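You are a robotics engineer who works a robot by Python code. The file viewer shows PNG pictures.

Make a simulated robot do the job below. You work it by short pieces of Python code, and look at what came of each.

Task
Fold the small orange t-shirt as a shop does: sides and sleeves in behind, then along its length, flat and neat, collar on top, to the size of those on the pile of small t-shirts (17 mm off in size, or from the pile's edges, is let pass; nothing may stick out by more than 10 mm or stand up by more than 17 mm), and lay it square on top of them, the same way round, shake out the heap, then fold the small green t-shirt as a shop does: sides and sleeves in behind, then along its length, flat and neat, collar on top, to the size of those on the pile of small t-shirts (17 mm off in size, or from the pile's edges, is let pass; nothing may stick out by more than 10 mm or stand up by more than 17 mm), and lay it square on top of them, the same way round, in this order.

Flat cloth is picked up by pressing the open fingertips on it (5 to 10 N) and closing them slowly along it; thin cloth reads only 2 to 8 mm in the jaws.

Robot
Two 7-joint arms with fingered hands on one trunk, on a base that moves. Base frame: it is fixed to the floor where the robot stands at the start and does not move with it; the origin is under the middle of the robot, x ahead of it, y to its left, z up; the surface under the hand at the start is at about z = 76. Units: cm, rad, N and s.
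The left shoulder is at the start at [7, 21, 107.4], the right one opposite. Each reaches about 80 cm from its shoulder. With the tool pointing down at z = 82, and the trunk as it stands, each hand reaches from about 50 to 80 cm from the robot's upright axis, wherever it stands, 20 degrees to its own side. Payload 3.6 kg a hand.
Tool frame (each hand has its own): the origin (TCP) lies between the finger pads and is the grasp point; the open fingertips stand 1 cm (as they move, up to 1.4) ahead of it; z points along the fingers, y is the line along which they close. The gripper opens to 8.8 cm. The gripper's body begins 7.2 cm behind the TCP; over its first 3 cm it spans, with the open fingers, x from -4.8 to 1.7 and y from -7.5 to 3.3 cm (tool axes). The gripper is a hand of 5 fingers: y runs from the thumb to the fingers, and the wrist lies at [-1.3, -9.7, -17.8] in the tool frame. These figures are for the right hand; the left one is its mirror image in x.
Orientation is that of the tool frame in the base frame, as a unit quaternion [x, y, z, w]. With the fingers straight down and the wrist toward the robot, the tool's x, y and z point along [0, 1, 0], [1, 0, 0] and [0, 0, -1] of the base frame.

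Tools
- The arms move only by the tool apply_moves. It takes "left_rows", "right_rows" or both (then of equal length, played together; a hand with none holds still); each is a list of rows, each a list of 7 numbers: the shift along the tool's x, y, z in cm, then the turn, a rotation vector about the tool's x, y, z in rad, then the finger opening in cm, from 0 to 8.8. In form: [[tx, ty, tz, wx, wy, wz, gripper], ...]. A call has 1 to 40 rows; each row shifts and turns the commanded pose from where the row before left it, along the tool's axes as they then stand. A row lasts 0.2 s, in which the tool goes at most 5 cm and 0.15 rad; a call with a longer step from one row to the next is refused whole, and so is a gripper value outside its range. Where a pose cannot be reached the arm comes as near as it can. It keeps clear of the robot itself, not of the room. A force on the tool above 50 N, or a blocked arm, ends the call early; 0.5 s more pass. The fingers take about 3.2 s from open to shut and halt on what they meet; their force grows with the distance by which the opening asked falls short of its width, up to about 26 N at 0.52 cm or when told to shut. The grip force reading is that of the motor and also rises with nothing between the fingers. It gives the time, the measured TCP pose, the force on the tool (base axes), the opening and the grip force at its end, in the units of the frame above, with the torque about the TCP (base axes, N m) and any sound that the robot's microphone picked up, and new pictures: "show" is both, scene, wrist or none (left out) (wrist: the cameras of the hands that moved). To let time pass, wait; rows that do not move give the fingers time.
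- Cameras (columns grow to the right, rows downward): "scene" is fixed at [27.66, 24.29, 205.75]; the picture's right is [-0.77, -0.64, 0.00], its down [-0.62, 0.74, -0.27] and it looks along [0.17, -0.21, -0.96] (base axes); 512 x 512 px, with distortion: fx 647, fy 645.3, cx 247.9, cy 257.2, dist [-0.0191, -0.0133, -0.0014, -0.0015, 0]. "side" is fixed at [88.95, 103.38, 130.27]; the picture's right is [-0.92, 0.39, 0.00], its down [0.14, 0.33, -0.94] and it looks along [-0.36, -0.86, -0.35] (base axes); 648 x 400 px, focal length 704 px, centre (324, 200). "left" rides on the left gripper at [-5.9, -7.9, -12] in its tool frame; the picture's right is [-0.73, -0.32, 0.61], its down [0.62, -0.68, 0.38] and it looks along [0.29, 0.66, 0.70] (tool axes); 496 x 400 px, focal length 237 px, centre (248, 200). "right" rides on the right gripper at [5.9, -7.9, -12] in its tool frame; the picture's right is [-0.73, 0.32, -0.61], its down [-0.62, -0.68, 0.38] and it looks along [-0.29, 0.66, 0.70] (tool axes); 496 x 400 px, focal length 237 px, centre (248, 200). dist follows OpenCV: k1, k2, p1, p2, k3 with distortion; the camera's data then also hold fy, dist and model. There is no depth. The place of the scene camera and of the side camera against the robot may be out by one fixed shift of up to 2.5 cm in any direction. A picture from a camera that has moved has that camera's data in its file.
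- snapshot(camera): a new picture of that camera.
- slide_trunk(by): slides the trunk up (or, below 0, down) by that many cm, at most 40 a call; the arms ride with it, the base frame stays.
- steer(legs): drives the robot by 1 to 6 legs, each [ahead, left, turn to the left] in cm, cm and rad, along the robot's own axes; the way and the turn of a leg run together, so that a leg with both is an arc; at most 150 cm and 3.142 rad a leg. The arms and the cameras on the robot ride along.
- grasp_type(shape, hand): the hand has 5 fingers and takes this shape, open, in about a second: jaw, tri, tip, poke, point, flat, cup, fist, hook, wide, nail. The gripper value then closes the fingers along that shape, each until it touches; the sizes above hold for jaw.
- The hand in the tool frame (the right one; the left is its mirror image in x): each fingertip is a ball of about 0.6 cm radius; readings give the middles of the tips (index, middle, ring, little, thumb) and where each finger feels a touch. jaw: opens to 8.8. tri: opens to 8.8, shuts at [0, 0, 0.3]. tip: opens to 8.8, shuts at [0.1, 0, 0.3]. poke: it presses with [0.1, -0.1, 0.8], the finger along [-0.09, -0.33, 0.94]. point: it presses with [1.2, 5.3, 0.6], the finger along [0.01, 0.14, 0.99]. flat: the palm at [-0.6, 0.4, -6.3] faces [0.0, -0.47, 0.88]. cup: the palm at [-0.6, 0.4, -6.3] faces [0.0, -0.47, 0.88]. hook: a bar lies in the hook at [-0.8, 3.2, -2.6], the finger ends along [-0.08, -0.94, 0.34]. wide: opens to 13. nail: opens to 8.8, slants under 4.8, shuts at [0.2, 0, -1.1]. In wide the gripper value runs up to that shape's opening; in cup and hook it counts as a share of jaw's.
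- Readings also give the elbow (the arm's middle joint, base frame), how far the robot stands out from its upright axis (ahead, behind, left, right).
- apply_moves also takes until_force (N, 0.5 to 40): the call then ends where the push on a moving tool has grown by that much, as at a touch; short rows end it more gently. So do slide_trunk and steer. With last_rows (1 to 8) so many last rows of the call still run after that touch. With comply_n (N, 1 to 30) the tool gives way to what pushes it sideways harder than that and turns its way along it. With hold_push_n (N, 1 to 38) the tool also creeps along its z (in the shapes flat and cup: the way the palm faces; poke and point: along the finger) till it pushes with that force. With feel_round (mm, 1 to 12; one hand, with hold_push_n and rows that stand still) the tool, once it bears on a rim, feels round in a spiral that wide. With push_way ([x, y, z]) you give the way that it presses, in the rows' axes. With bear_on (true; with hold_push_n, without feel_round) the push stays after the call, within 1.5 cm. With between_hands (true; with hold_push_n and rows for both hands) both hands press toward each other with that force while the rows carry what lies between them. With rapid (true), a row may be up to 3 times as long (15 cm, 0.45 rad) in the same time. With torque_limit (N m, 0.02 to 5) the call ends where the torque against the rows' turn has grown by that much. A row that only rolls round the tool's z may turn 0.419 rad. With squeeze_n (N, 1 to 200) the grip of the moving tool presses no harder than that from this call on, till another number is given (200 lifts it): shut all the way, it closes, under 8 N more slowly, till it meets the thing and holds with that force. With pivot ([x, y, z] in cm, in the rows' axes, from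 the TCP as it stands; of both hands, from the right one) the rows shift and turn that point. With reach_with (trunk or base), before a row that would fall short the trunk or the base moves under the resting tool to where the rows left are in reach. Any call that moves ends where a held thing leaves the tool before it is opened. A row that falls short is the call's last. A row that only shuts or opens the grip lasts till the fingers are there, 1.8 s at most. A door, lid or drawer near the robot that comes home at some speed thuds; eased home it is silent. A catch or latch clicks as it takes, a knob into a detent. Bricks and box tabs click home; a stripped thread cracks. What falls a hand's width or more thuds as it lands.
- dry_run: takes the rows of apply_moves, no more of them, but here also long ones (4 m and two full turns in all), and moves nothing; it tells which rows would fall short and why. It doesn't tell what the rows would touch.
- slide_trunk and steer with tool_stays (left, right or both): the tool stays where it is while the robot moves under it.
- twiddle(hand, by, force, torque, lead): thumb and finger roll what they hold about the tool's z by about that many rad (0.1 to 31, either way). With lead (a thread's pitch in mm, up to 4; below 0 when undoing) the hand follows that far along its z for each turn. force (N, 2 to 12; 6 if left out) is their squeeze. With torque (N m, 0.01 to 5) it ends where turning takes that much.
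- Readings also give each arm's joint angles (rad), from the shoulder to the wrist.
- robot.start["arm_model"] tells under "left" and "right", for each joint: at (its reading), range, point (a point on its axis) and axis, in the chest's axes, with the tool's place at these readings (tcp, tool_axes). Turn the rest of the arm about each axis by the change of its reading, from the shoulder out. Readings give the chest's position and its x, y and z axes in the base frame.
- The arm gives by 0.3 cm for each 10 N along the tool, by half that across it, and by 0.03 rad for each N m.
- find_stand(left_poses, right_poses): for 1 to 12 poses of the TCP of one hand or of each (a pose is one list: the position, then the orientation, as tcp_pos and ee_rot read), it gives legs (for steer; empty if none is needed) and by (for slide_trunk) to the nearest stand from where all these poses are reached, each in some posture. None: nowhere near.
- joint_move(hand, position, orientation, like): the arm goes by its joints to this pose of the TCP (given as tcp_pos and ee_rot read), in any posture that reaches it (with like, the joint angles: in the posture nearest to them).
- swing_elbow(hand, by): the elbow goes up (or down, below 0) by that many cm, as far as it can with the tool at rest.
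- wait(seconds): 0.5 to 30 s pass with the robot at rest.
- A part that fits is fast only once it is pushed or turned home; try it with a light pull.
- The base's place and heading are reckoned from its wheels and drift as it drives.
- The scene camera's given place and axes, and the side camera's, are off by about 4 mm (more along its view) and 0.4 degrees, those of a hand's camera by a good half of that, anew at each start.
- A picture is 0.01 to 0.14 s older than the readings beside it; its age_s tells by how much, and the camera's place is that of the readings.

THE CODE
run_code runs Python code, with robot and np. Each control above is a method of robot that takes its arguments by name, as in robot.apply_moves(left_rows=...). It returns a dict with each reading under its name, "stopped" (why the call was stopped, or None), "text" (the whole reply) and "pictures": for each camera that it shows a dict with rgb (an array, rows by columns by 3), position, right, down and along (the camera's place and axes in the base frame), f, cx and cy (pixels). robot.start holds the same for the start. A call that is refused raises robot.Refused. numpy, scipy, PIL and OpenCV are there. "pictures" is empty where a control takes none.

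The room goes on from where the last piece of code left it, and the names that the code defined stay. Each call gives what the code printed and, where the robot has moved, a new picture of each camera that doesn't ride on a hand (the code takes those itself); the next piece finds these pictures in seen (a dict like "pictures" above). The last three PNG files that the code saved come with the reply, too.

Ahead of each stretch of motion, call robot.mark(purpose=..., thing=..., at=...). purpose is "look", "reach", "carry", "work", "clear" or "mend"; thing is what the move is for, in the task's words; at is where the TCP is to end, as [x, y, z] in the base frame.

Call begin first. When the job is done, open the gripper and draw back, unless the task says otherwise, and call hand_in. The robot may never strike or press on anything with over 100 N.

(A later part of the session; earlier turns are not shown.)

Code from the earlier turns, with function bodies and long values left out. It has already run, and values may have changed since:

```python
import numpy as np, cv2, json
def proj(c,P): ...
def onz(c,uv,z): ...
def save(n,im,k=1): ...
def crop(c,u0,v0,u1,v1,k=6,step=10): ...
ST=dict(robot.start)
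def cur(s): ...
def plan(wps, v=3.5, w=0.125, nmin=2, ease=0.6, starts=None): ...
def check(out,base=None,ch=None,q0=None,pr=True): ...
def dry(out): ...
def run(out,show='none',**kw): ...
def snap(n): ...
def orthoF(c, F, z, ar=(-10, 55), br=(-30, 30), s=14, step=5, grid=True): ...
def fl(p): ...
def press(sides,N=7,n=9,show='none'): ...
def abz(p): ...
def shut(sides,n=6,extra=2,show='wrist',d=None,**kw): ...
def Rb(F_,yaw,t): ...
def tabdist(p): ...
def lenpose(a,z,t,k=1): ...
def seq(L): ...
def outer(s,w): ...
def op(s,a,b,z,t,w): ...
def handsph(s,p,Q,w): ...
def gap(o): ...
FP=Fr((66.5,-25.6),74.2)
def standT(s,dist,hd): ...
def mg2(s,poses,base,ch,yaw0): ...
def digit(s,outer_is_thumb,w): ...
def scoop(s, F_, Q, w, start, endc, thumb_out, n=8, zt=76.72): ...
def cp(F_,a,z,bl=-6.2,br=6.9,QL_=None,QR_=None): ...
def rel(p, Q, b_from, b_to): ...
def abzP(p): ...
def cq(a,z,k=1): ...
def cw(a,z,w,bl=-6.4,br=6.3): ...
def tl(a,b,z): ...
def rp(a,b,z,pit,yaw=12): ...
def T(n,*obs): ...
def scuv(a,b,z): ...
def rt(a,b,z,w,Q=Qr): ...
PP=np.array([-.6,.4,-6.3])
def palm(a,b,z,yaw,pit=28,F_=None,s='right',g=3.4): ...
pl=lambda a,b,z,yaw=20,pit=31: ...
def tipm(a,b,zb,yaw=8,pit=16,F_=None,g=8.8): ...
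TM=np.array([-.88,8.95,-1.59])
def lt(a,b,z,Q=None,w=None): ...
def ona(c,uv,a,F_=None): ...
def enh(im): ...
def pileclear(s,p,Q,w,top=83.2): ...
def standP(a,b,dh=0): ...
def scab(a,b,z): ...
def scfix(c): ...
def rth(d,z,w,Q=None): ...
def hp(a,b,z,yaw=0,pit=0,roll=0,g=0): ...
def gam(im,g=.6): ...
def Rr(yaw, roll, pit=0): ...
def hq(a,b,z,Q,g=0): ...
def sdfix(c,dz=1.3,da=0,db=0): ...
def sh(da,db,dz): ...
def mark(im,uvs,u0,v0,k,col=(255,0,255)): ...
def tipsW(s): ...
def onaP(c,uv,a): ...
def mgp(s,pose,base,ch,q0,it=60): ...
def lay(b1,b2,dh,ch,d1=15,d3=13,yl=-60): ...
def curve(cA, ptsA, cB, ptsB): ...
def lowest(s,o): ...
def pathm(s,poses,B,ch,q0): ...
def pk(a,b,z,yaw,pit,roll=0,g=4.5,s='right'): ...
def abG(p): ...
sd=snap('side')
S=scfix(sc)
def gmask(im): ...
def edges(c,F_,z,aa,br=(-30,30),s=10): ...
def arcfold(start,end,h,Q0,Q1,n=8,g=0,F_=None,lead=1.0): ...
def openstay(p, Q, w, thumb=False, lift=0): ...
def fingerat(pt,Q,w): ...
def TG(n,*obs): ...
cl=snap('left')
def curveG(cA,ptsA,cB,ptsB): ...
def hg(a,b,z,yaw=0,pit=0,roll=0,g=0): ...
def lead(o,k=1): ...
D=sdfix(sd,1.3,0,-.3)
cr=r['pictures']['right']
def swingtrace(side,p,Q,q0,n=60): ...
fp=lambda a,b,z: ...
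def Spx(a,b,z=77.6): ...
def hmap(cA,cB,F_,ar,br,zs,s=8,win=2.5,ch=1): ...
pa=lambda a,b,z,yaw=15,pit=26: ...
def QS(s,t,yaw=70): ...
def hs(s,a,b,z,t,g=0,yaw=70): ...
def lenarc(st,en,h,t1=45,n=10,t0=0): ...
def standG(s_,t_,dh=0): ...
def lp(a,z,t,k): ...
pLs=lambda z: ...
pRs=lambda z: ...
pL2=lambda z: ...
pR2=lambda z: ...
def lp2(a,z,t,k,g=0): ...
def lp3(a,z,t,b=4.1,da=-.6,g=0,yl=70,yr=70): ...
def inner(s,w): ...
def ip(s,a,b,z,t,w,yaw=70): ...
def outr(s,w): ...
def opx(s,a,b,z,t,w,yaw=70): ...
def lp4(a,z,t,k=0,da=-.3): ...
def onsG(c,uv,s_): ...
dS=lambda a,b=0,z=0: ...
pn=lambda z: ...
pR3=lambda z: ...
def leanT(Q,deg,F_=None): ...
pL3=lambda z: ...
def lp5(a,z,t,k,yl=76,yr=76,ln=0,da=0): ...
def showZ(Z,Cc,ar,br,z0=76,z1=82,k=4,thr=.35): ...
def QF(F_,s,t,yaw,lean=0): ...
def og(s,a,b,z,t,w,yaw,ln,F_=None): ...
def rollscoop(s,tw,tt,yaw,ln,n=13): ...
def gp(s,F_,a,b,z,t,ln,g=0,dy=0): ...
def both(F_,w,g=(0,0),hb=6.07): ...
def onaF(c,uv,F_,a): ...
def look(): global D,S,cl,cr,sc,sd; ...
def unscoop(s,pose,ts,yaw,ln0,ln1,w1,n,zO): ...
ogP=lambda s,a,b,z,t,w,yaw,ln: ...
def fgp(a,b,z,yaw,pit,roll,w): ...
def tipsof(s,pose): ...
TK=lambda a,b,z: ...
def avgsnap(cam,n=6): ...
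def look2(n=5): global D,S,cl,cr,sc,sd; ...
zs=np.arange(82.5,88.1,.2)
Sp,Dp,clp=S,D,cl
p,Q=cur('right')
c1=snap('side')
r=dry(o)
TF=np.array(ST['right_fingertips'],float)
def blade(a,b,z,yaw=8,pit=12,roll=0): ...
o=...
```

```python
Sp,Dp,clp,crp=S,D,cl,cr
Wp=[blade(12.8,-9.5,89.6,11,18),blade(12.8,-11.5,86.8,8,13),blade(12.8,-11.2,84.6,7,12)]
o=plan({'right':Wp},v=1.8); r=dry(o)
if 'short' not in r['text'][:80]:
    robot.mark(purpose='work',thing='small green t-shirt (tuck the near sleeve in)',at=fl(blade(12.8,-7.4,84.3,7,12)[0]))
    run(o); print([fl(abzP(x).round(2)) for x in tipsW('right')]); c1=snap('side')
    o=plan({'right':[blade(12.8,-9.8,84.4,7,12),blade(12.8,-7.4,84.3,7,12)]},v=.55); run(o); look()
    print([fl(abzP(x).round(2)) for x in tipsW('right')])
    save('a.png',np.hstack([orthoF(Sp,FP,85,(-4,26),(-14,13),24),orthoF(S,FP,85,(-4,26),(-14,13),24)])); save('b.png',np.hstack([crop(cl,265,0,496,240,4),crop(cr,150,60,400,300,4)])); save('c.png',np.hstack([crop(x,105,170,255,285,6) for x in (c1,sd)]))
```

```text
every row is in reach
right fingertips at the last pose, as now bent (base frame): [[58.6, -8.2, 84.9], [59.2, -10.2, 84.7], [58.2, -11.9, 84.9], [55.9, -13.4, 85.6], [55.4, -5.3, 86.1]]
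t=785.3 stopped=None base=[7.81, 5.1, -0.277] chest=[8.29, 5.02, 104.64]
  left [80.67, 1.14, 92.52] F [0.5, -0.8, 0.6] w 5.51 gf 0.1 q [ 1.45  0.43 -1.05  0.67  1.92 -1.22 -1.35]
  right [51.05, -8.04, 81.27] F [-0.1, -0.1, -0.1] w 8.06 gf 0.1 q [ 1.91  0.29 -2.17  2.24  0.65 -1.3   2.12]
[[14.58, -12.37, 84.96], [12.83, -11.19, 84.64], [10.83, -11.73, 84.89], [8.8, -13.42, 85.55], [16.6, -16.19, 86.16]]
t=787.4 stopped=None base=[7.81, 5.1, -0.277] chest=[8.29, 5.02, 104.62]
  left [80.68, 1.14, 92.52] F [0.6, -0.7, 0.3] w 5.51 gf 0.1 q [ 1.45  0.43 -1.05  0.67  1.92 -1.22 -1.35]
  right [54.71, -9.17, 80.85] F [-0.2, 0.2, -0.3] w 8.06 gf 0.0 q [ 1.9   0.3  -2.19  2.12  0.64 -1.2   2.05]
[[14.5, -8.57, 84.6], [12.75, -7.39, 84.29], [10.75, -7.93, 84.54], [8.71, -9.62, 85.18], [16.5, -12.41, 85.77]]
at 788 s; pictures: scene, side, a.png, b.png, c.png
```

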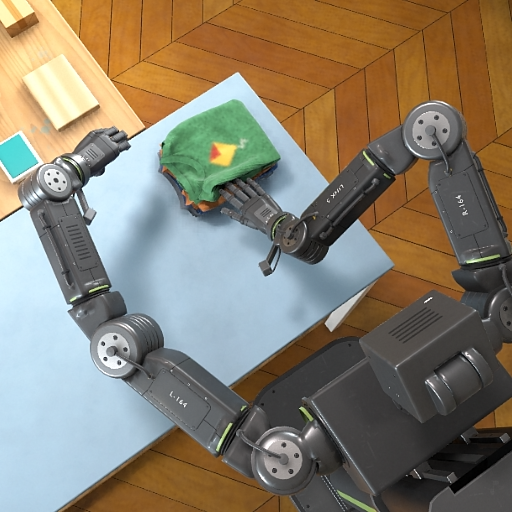

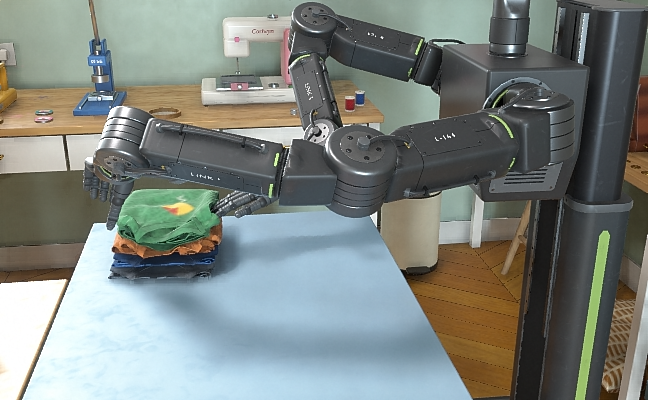

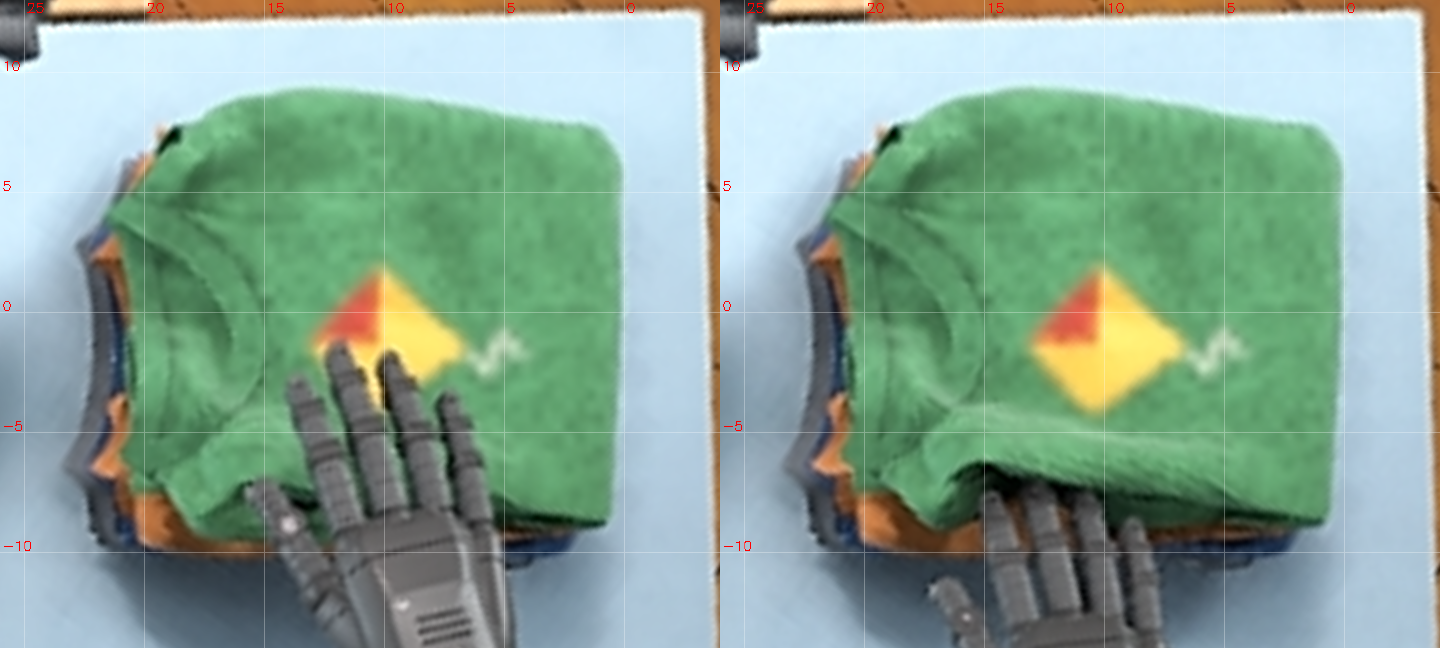

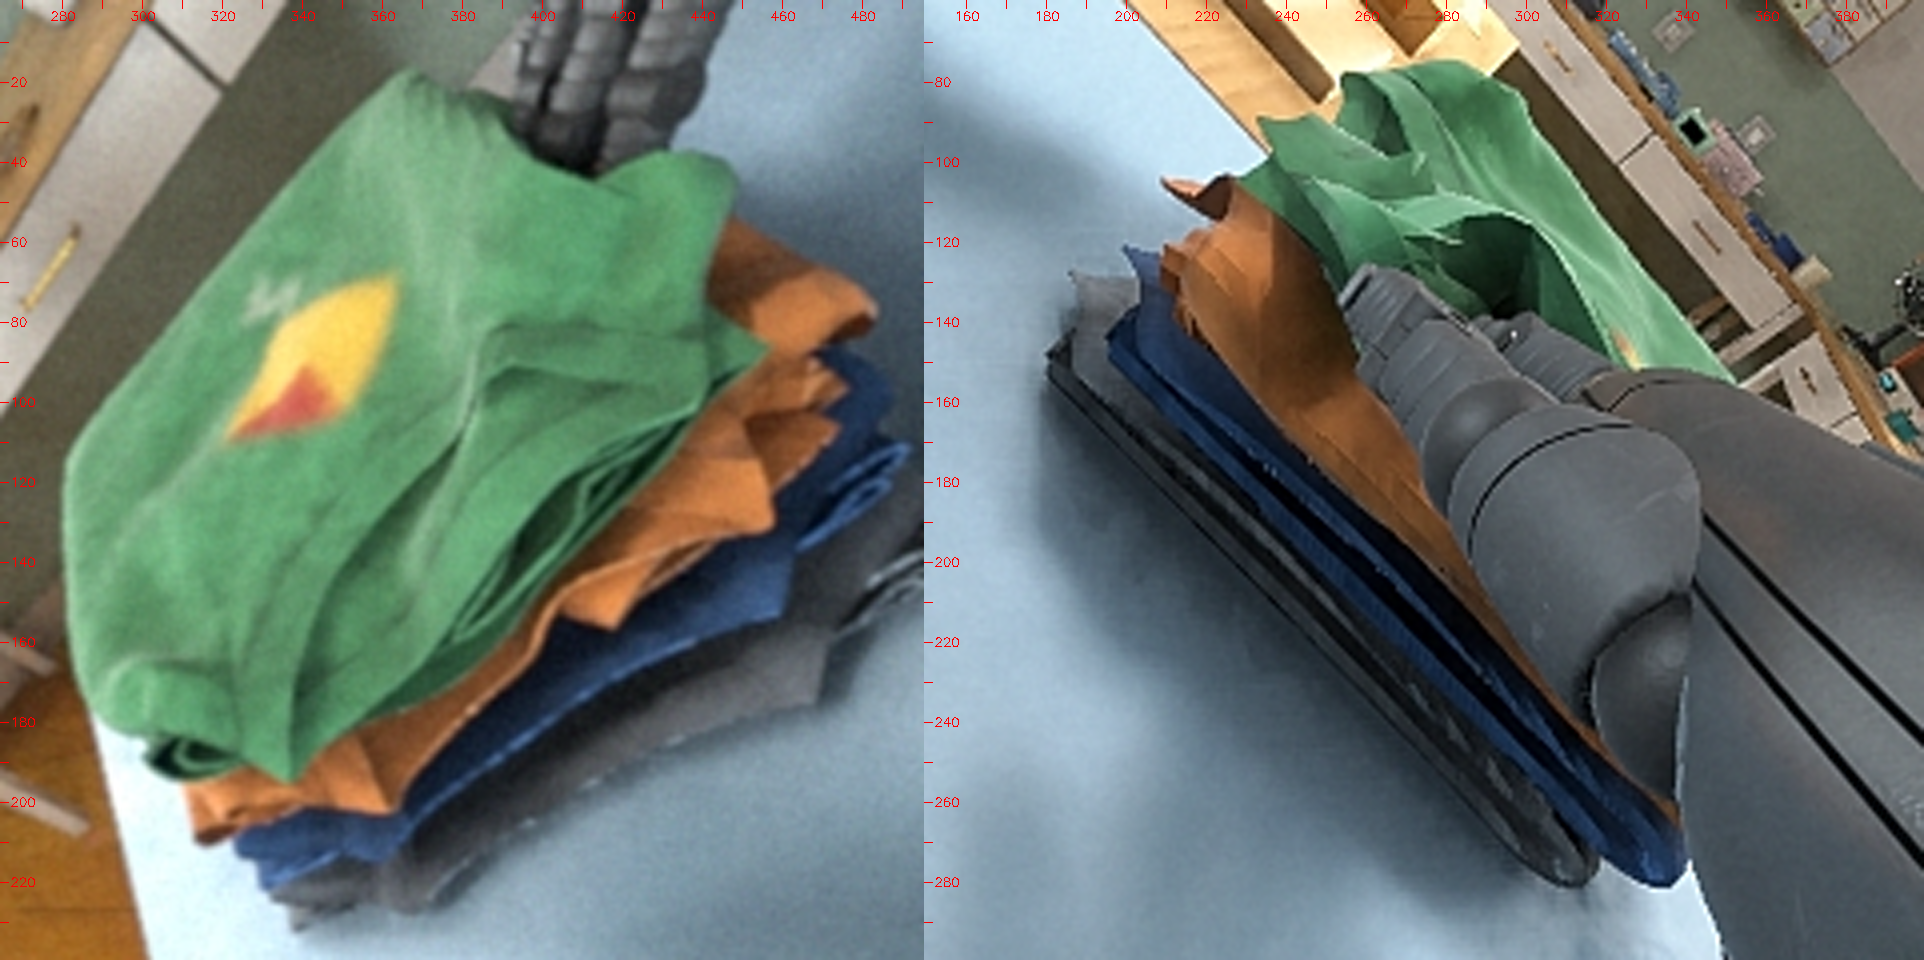

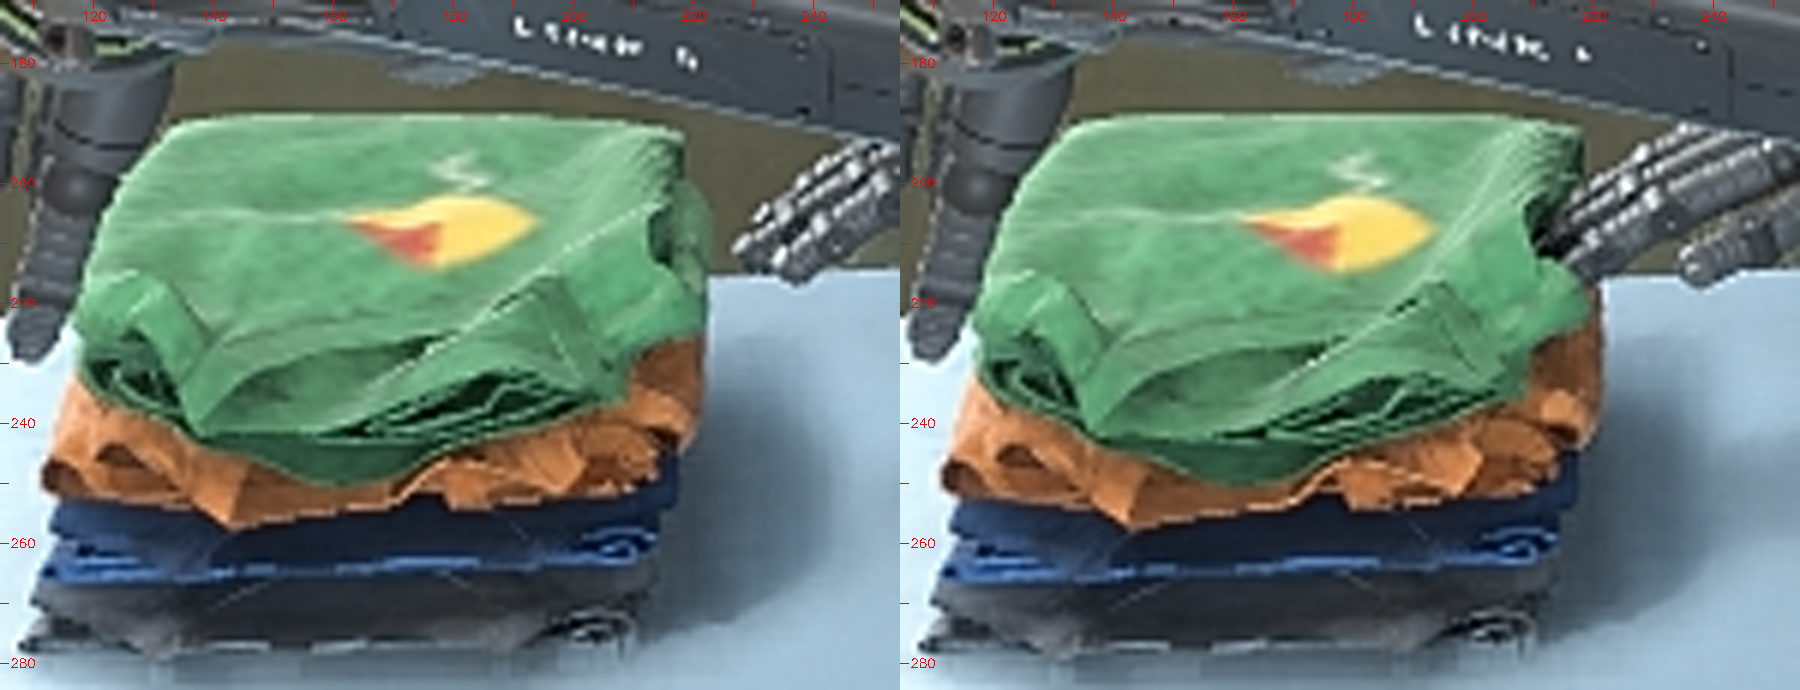

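```python
o=plan({'right':[blade(13.7,-6.9,84.3,5,12)]},v=.4); o['right']+=[o['right'][-1]]*3; r=dry(o)
if 'short' not in r['text'][:80]:
    run(o); c1=snap('side'); c2=scfix(snap('scene'))
    o=plan({'right':[blade(13.7,-8.3,85.0,5,12),blade(13.6,-10.6,86.0,6,12),blade(13.3,-11.6,88.5,9,15)]},v=1.0); r=dry(o)
    if 'short' not in r['text'][:80]:
        robot.mark(purpose='clear',thing='small green t-shirt',at=fl(o['right'][-1][0]))
        run(o); look2()
        save('a.png',np.hstack([orthoF(x,FP,85,(-4,26),(-14,13),21) for x in (Sp,c2,S)])); save('b.png',np.hstack([crop(cl,265,0,496,240,4),crop(cr,150,80,400,320,4)])); save('c.png',np.hstack([crop(x,105,170,235,285,5) for x in (Dp,c1,sd)]))
```

```text
every row is in reach
right fingertips at the last pose, as now bent (base frame): [[63.1, -8.4, 84.6], [63.6, -10.5, 84.4], [62.5, -12.2, 84.5], [60.2, -13.6, 85.2], [60.0, -5.4, 85.8]]
t=789.8 stopped=None base=[7.81, 5.1, -0.277] chest=[8.29, 5.03, 104.62]
  left [80.67, 1.14, 92.52] F [0.4, -0.7, 0.5] w 5.51 gf 0.2 q [ 1.45  0.43 -1.05  0.67  1.92 -1.22 -1.35]
  right [55.52, -8.08, 80.85] F [-0.7, -0.1, 0.0] w 8.06 gf 0.0 q [ 1.88  0.26 -2.16  2.06  0.68 -1.23  2.05]
every row is in reach
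right fingertips at the last pose, as now bent (base frame): [[58.3, -7.6, 88.8], [58.9, -9.6, 88.6], [57.9, -11.4, 88.7], [55.7, -12.9, 89.3], [54.9, -4.8, 89.8]]
t=792.1 stopped=None base=[7.81, 5.1, -0.277] chest=[8.27, 5.02, 104.61]
  left [80.66, 1.13, 92.52] F [0.4, -0.7, 0.3] w 5.51 gf 0.1 q [ 1.45  0.43 -1.05  0.67  1.92 -1.22 -1.35]
  right [50.89, -7.79, 84.68] F [0.0, 0.5, -0.6] w 8.06 gf 0.0 q [ 2.04  0.28 -2.19  2.29  0.68 -1.28  2.15]
at 792 s; pictures: scene, side, a.png, b.png, c.png
```

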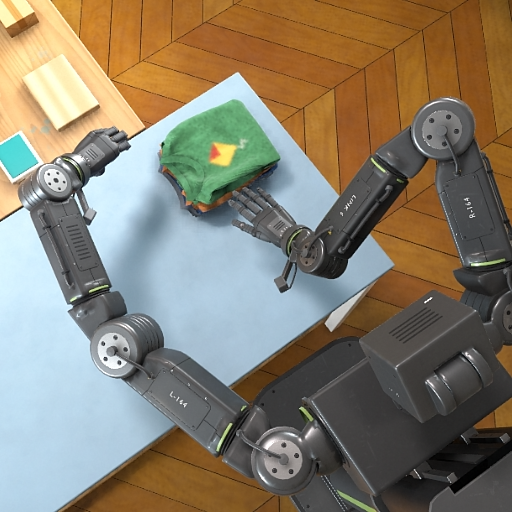

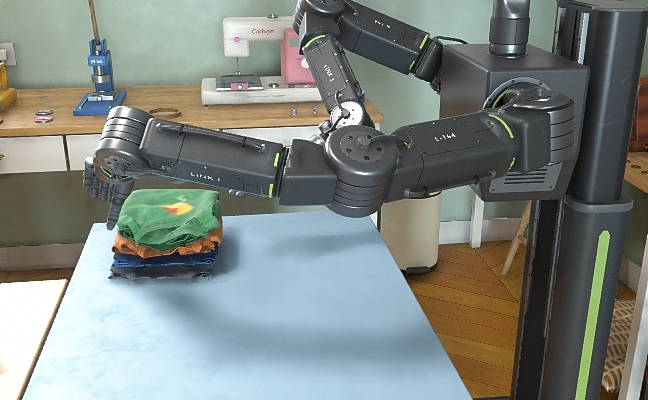

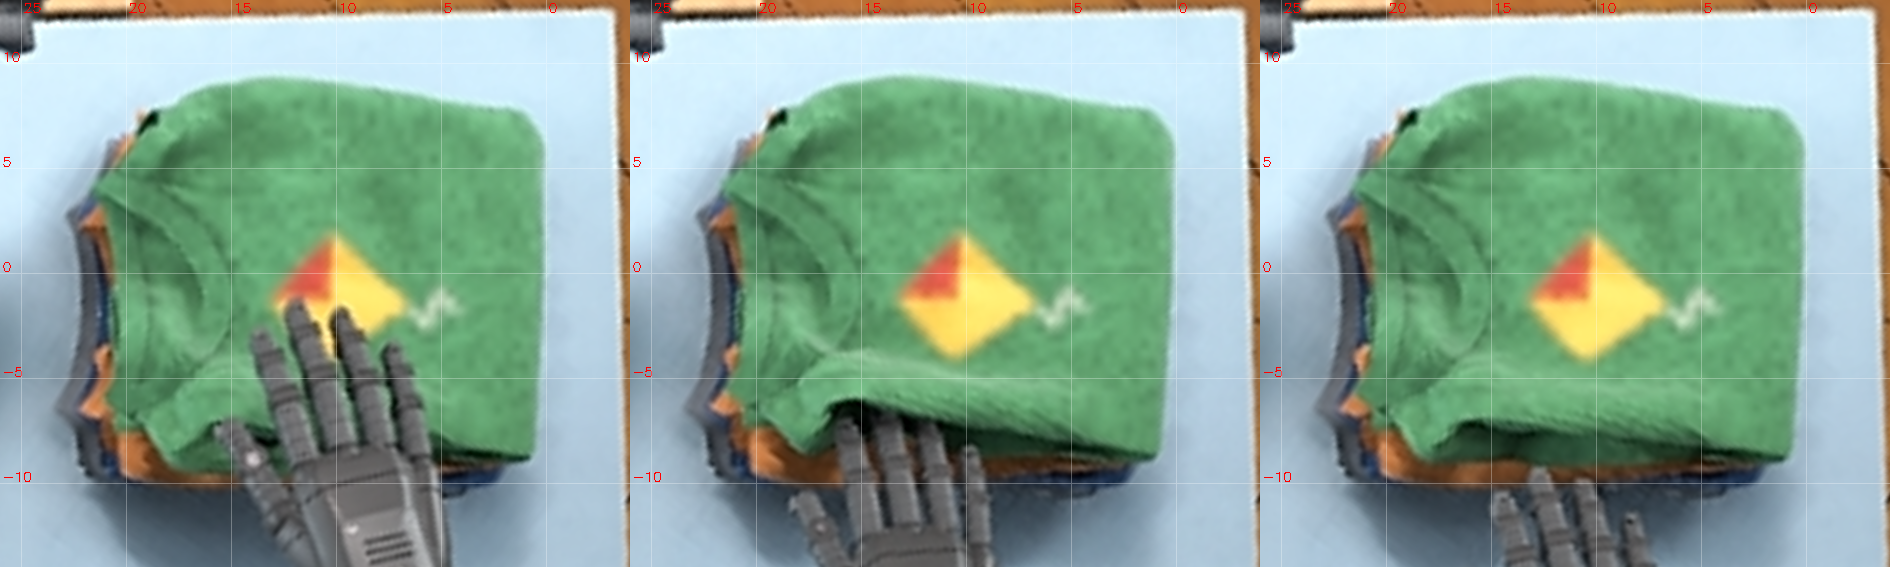

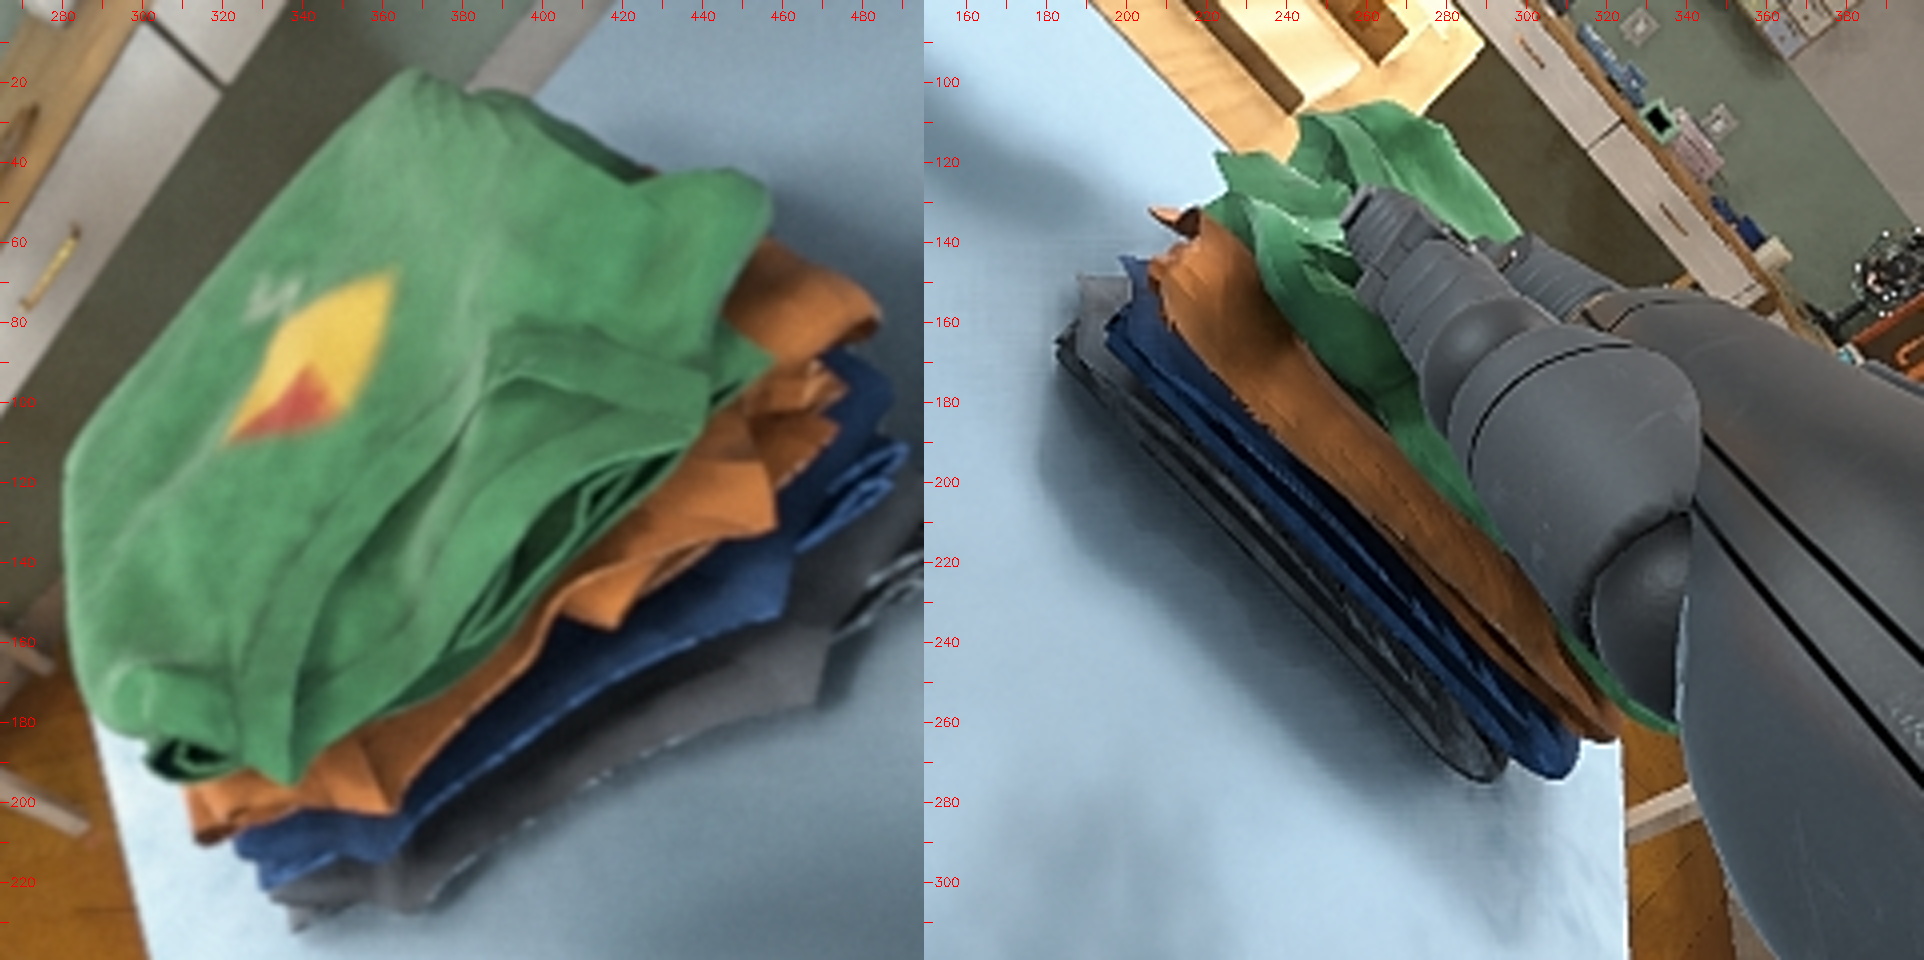

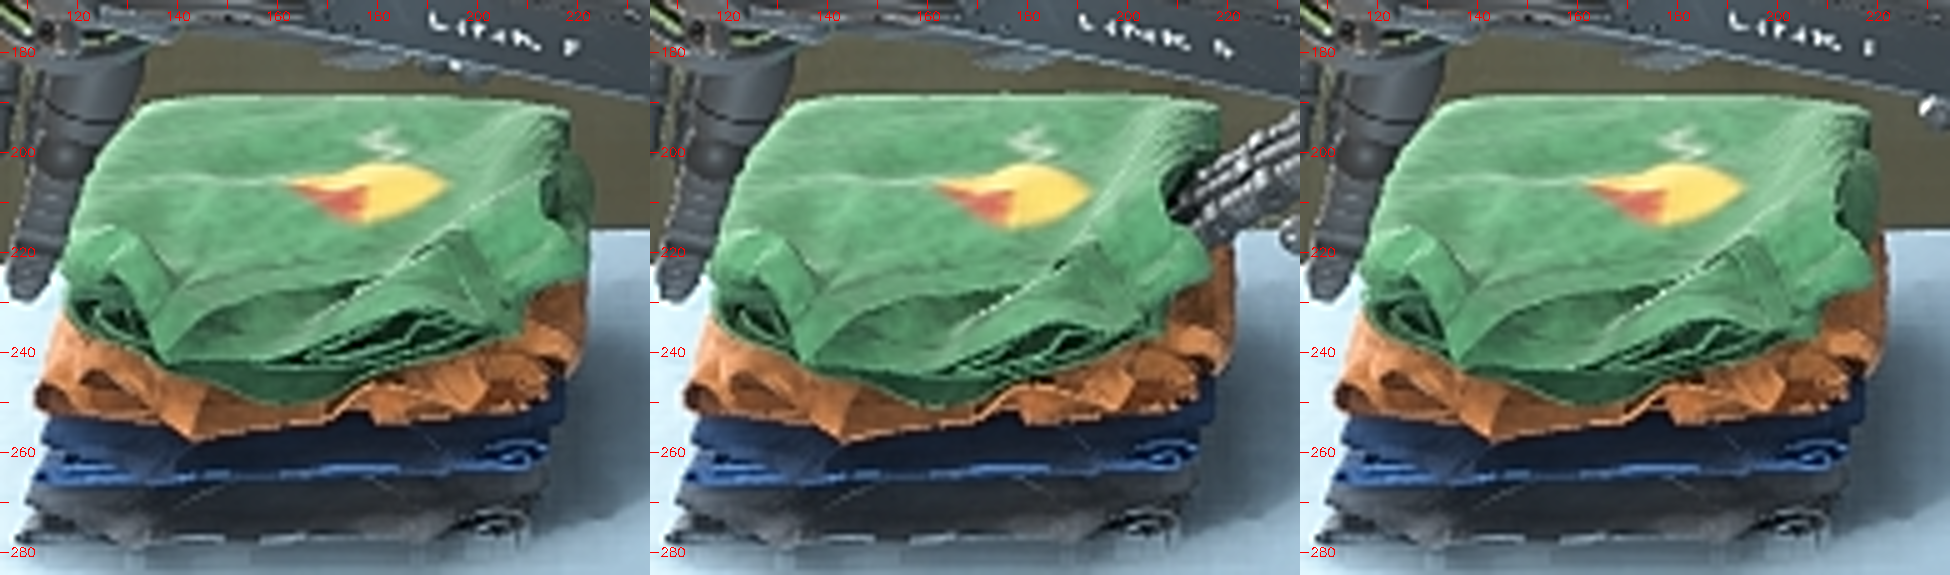

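```python
Z1,C1=hmap(cl,S,FP,(-2,24),(-12,12),zs,win=3.0); Z3,C3=hmap(cl,cr,FP,(-2,24),(-12,12),zs,win=3.0)
save('a.png',np.hstack([showZ(Z1,C1,(-2,24),(-12,12),83,88,4,.3),orthoF(S,FP,85.3,(-2,24),(-12,12),32)]))
save('b.png',crop(sd,105,170,235,285,9)); save('c.png',crop(cl,270,5,496,230,5))
```

```text
at 792 s; pictures: a.png, b.png, c.png
```

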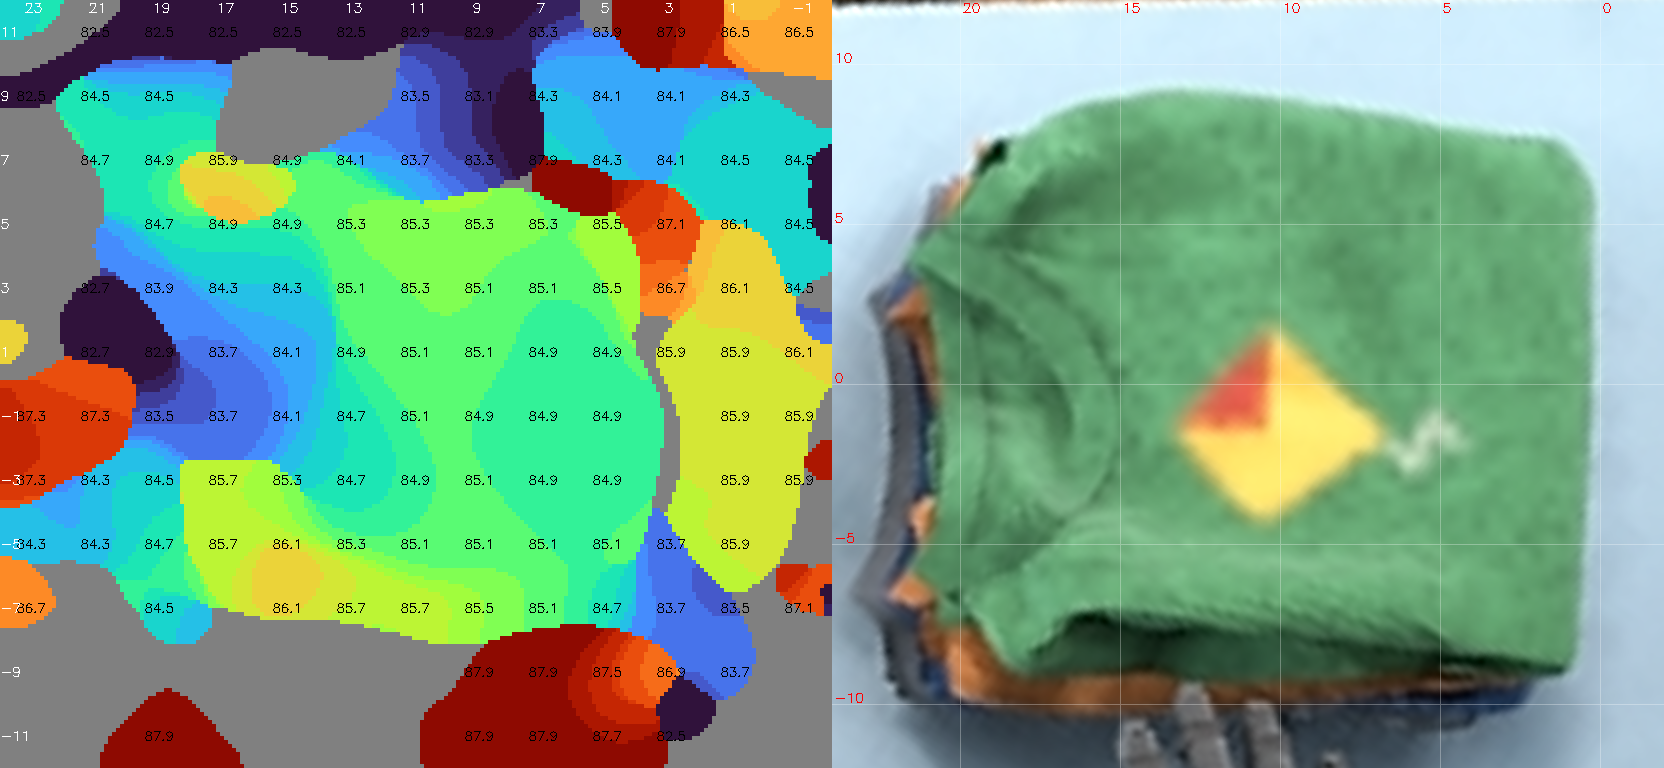

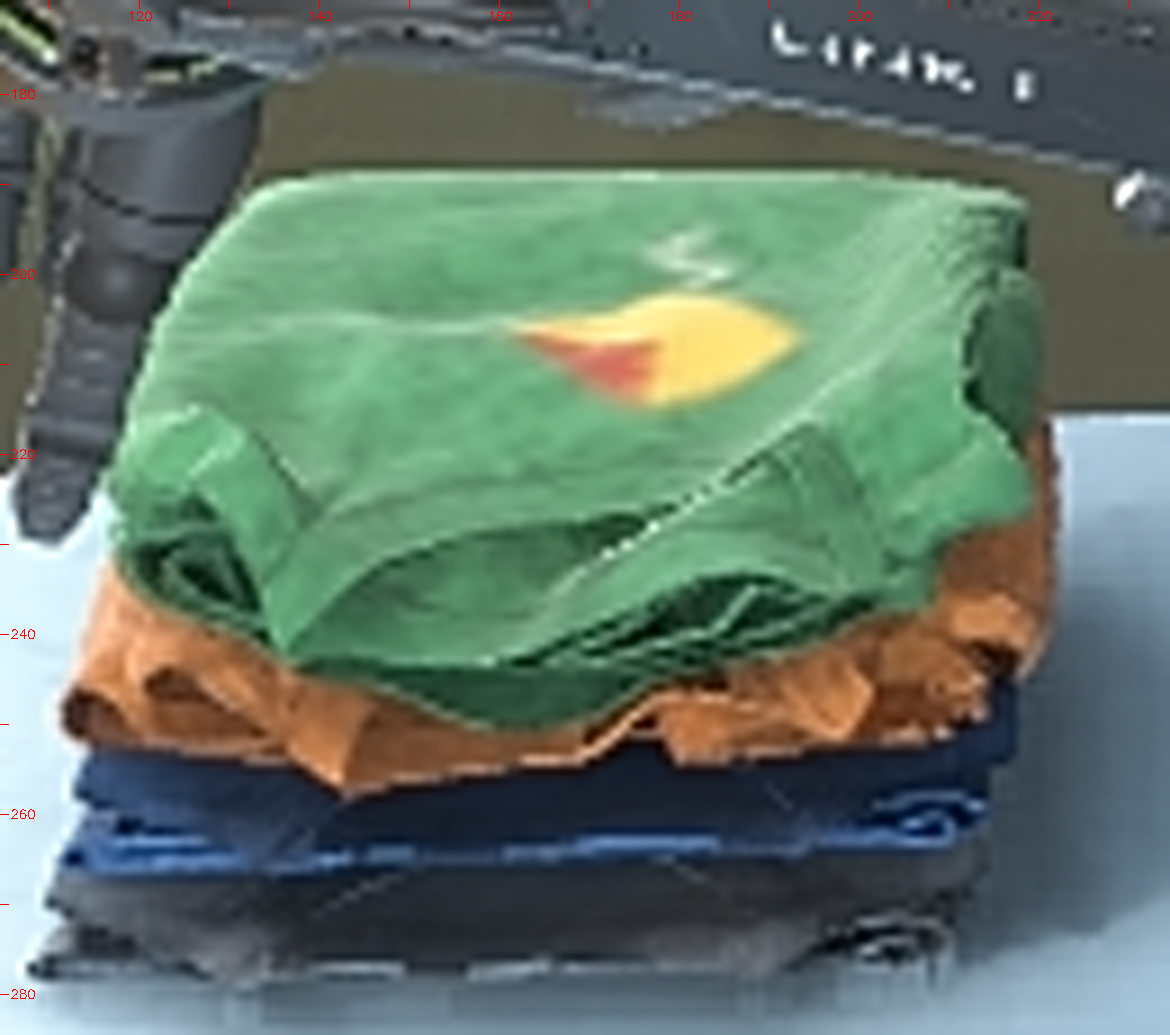

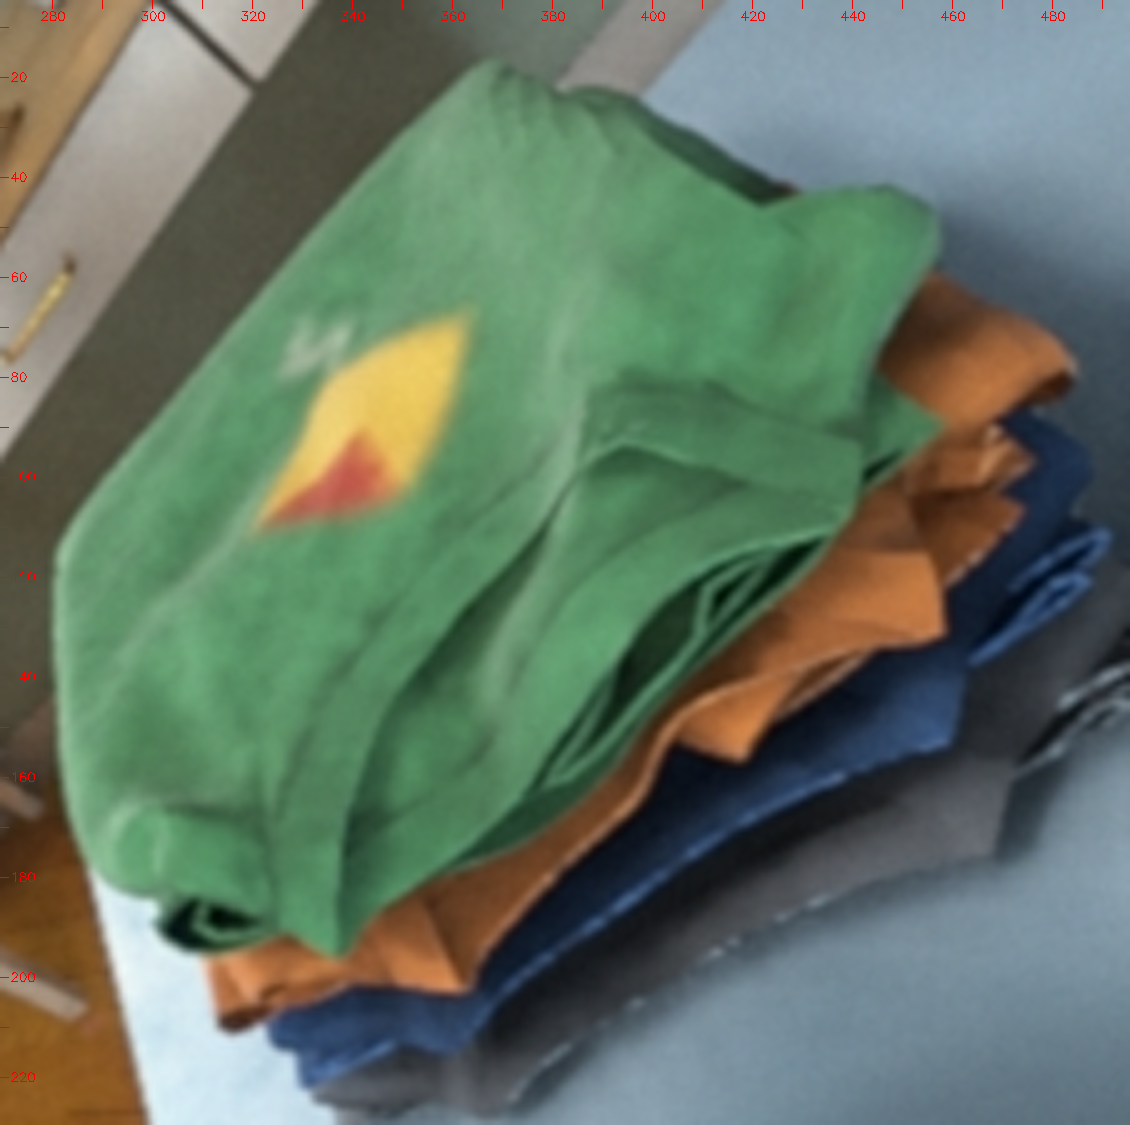

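```python
T('far pucker',(cl,(298,165)),(D,(126,215)))
T('far pucker b',(cl,(301,174)),(D,(125.5,222)))
T('collar bump',(cl,(395,93)),(D,(191,219)))
T('near corner',(cl,(457,52)),(D,(218.5,224)))
T('near corner top',(cl,(446,42)),(D,(214,216)))
T('far neck',(cl,(337,195)),(D,(136,241.5)))
T('near neck',(cl,(440,108)),(D,(201,238)))
print('pucker by D',[fl(onaF(D,(126,215),FP,a).round(1)) for a in (16,17,18,19)])
print('pucker by cl',[fl(abzP(onz(cl,(298,165),z)).round(1)) for z in (85.5,86,86.5,87)])
im=crop(cr,200,90,330,200,8); 
for z,col in ((85.5,(255,0,0)),(86,(255,255,0)),(86.5,(0,0,255))):
    u,v=proj(cr,onz(cl,(298,165),z)); cv2.circle(im,(int((u-200+.5)*8),int((v-90+.5)*8)),5,col,1)
save('a.png',im)
```

```text
far pucker [17.56  6.06 86.99] [0.29 0.29]
far pucker b [18.45  6.24 86.28] [0.06 0.06]
collar bump [20.37 -4.5  87.06] [0.14 0.14]
near corner [19.01 -8.76 85.18] [0.35 0.35]
near corner top [20.16 -8.26 87.22] [0.21 0.21]
far neck [22.34  4.25 84.38] [0.03 0.03]
near neck [21.07 -5.83 83.79] [0.29 0.29]
pucker by D [[16.0, 6.5, 86.6], [17.0, 6.3, 87.0], [18.0, 6.2, 87.4], [19.0, 6.0, 87.8]]
pucker by cl [[15.6, 6.8, 85.5], [16.4, 6.5, 86.0], [17.2, 6.1, 86.5], [18.0, 5.7, 87.0]]
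at 792 s; pictures: a.png
```

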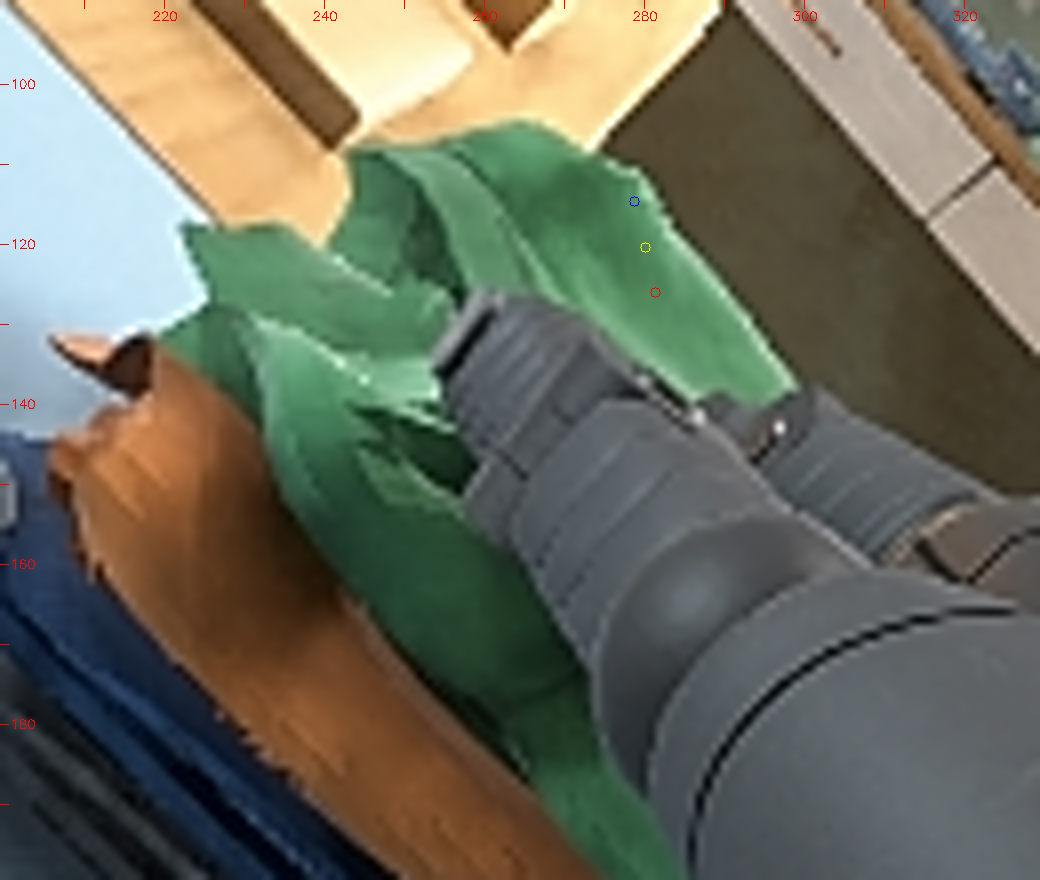

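```python
Sp,Dp,clp,crp=S,D,cl,cr
o=plan({'right':[pl(13.8,-13,92.3,11,22),pl(15.6,-4,90.3,12,30),pl(15.9,-2.0,88.2,12,31),pl(15.9,-1.9,86.9,12,31)]},v=2.2); check(o); r=dry(o)
print([fl(abzP(p+Q@TF[1]).round(1)) for p,Q,g in o['right']])
if 'short' not in r['text'][:80]:
    robot.mark(purpose='work',thing='small green t-shirt (pat its shoulders flat)',at=fl(pl(16.3,-1.9,84.6,12,31)[0]))
    o2=plan({'right':[pl(16.3,-1.9,84.6,12,31)]},v=.6,starts={'right':o['right'][-1][:2]})
    run({'right':o['right']+o2['right']+o2['right'][-1:]*2}); look()
    p,Q=cur('right'); print('palm',abzP(p+Q@PP).round(2),[fl(abzP(x).round(1)) for x in tipsW('right')])
    save('a.png',np.hstack([orthoF(x,FP,85,(-4,26),(-14,13),24) for x in (Sp,S)])); save('b.png',crop(cl,265,0,496,240,4)); save('c.png',np.hstack([crop(x,105,170,235,285,6) for x in (Dp,sd)]))
```

```text
right 13 min margin 0.17 at 0 end q [ 1.37  0.3  -1.71  1.49  0.14 -0.99  1.57]
every row is in reach
right fingertips at the last pose, as now bent (base frame): [[77.9, -8.7, 87.3], [78.6, -10.7, 87.4], [77.8, -12.5, 87.3], [75.5, -14.2, 87.3], [74.2, -6.1, 87.3]]
[[13.5, -10.7, 89.0], [13.9, -9.3, 89.5], [14.3, -7.6, 90.2], [14.8, -5.8, 90.7], [15.2, -3.9, 91.1], [15.7, -2.0, 91.3], [16.1, 0.0, 91.3], [16.6, 2.0, 91.1], [17.0, 3.8, 90.9], [17.3, 5.5, 90.5], [17.6, 7.0, 89.5], [17.6, 7.6, 88.3], [17.6, 7.7, 87.3]]
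t=796.4 stopped=None base=[7.81, 5.1, -0.277] chest=[8.32, 5.03, 104.69]
  left [80.68, 1.15, 92.52] F [0.3, -0.7, 0.4] w 5.51 gf 0.1 q [ 1.45  0.44 -1.05  0.68  1.92 -1.22 -1.35]
  right [72.07, -8.94, 79.03] F [0.0, 0.2, -0.3] w 8.06 gf 0.1 q [ 1.54  0.2  -2.02  1.45  0.17 -0.95  1.88]
palm [16.34 -1.89 84.63] [[19.7, 6.3, 85.0], [18.0, 7.7, 85.0], [16.0, 7.3, 85.0], [13.8, 5.6, 84.9], [21.3, 2.2, 85.0]]
at 797 s; pictures: scene, side, a.png, b.png, c.png
```

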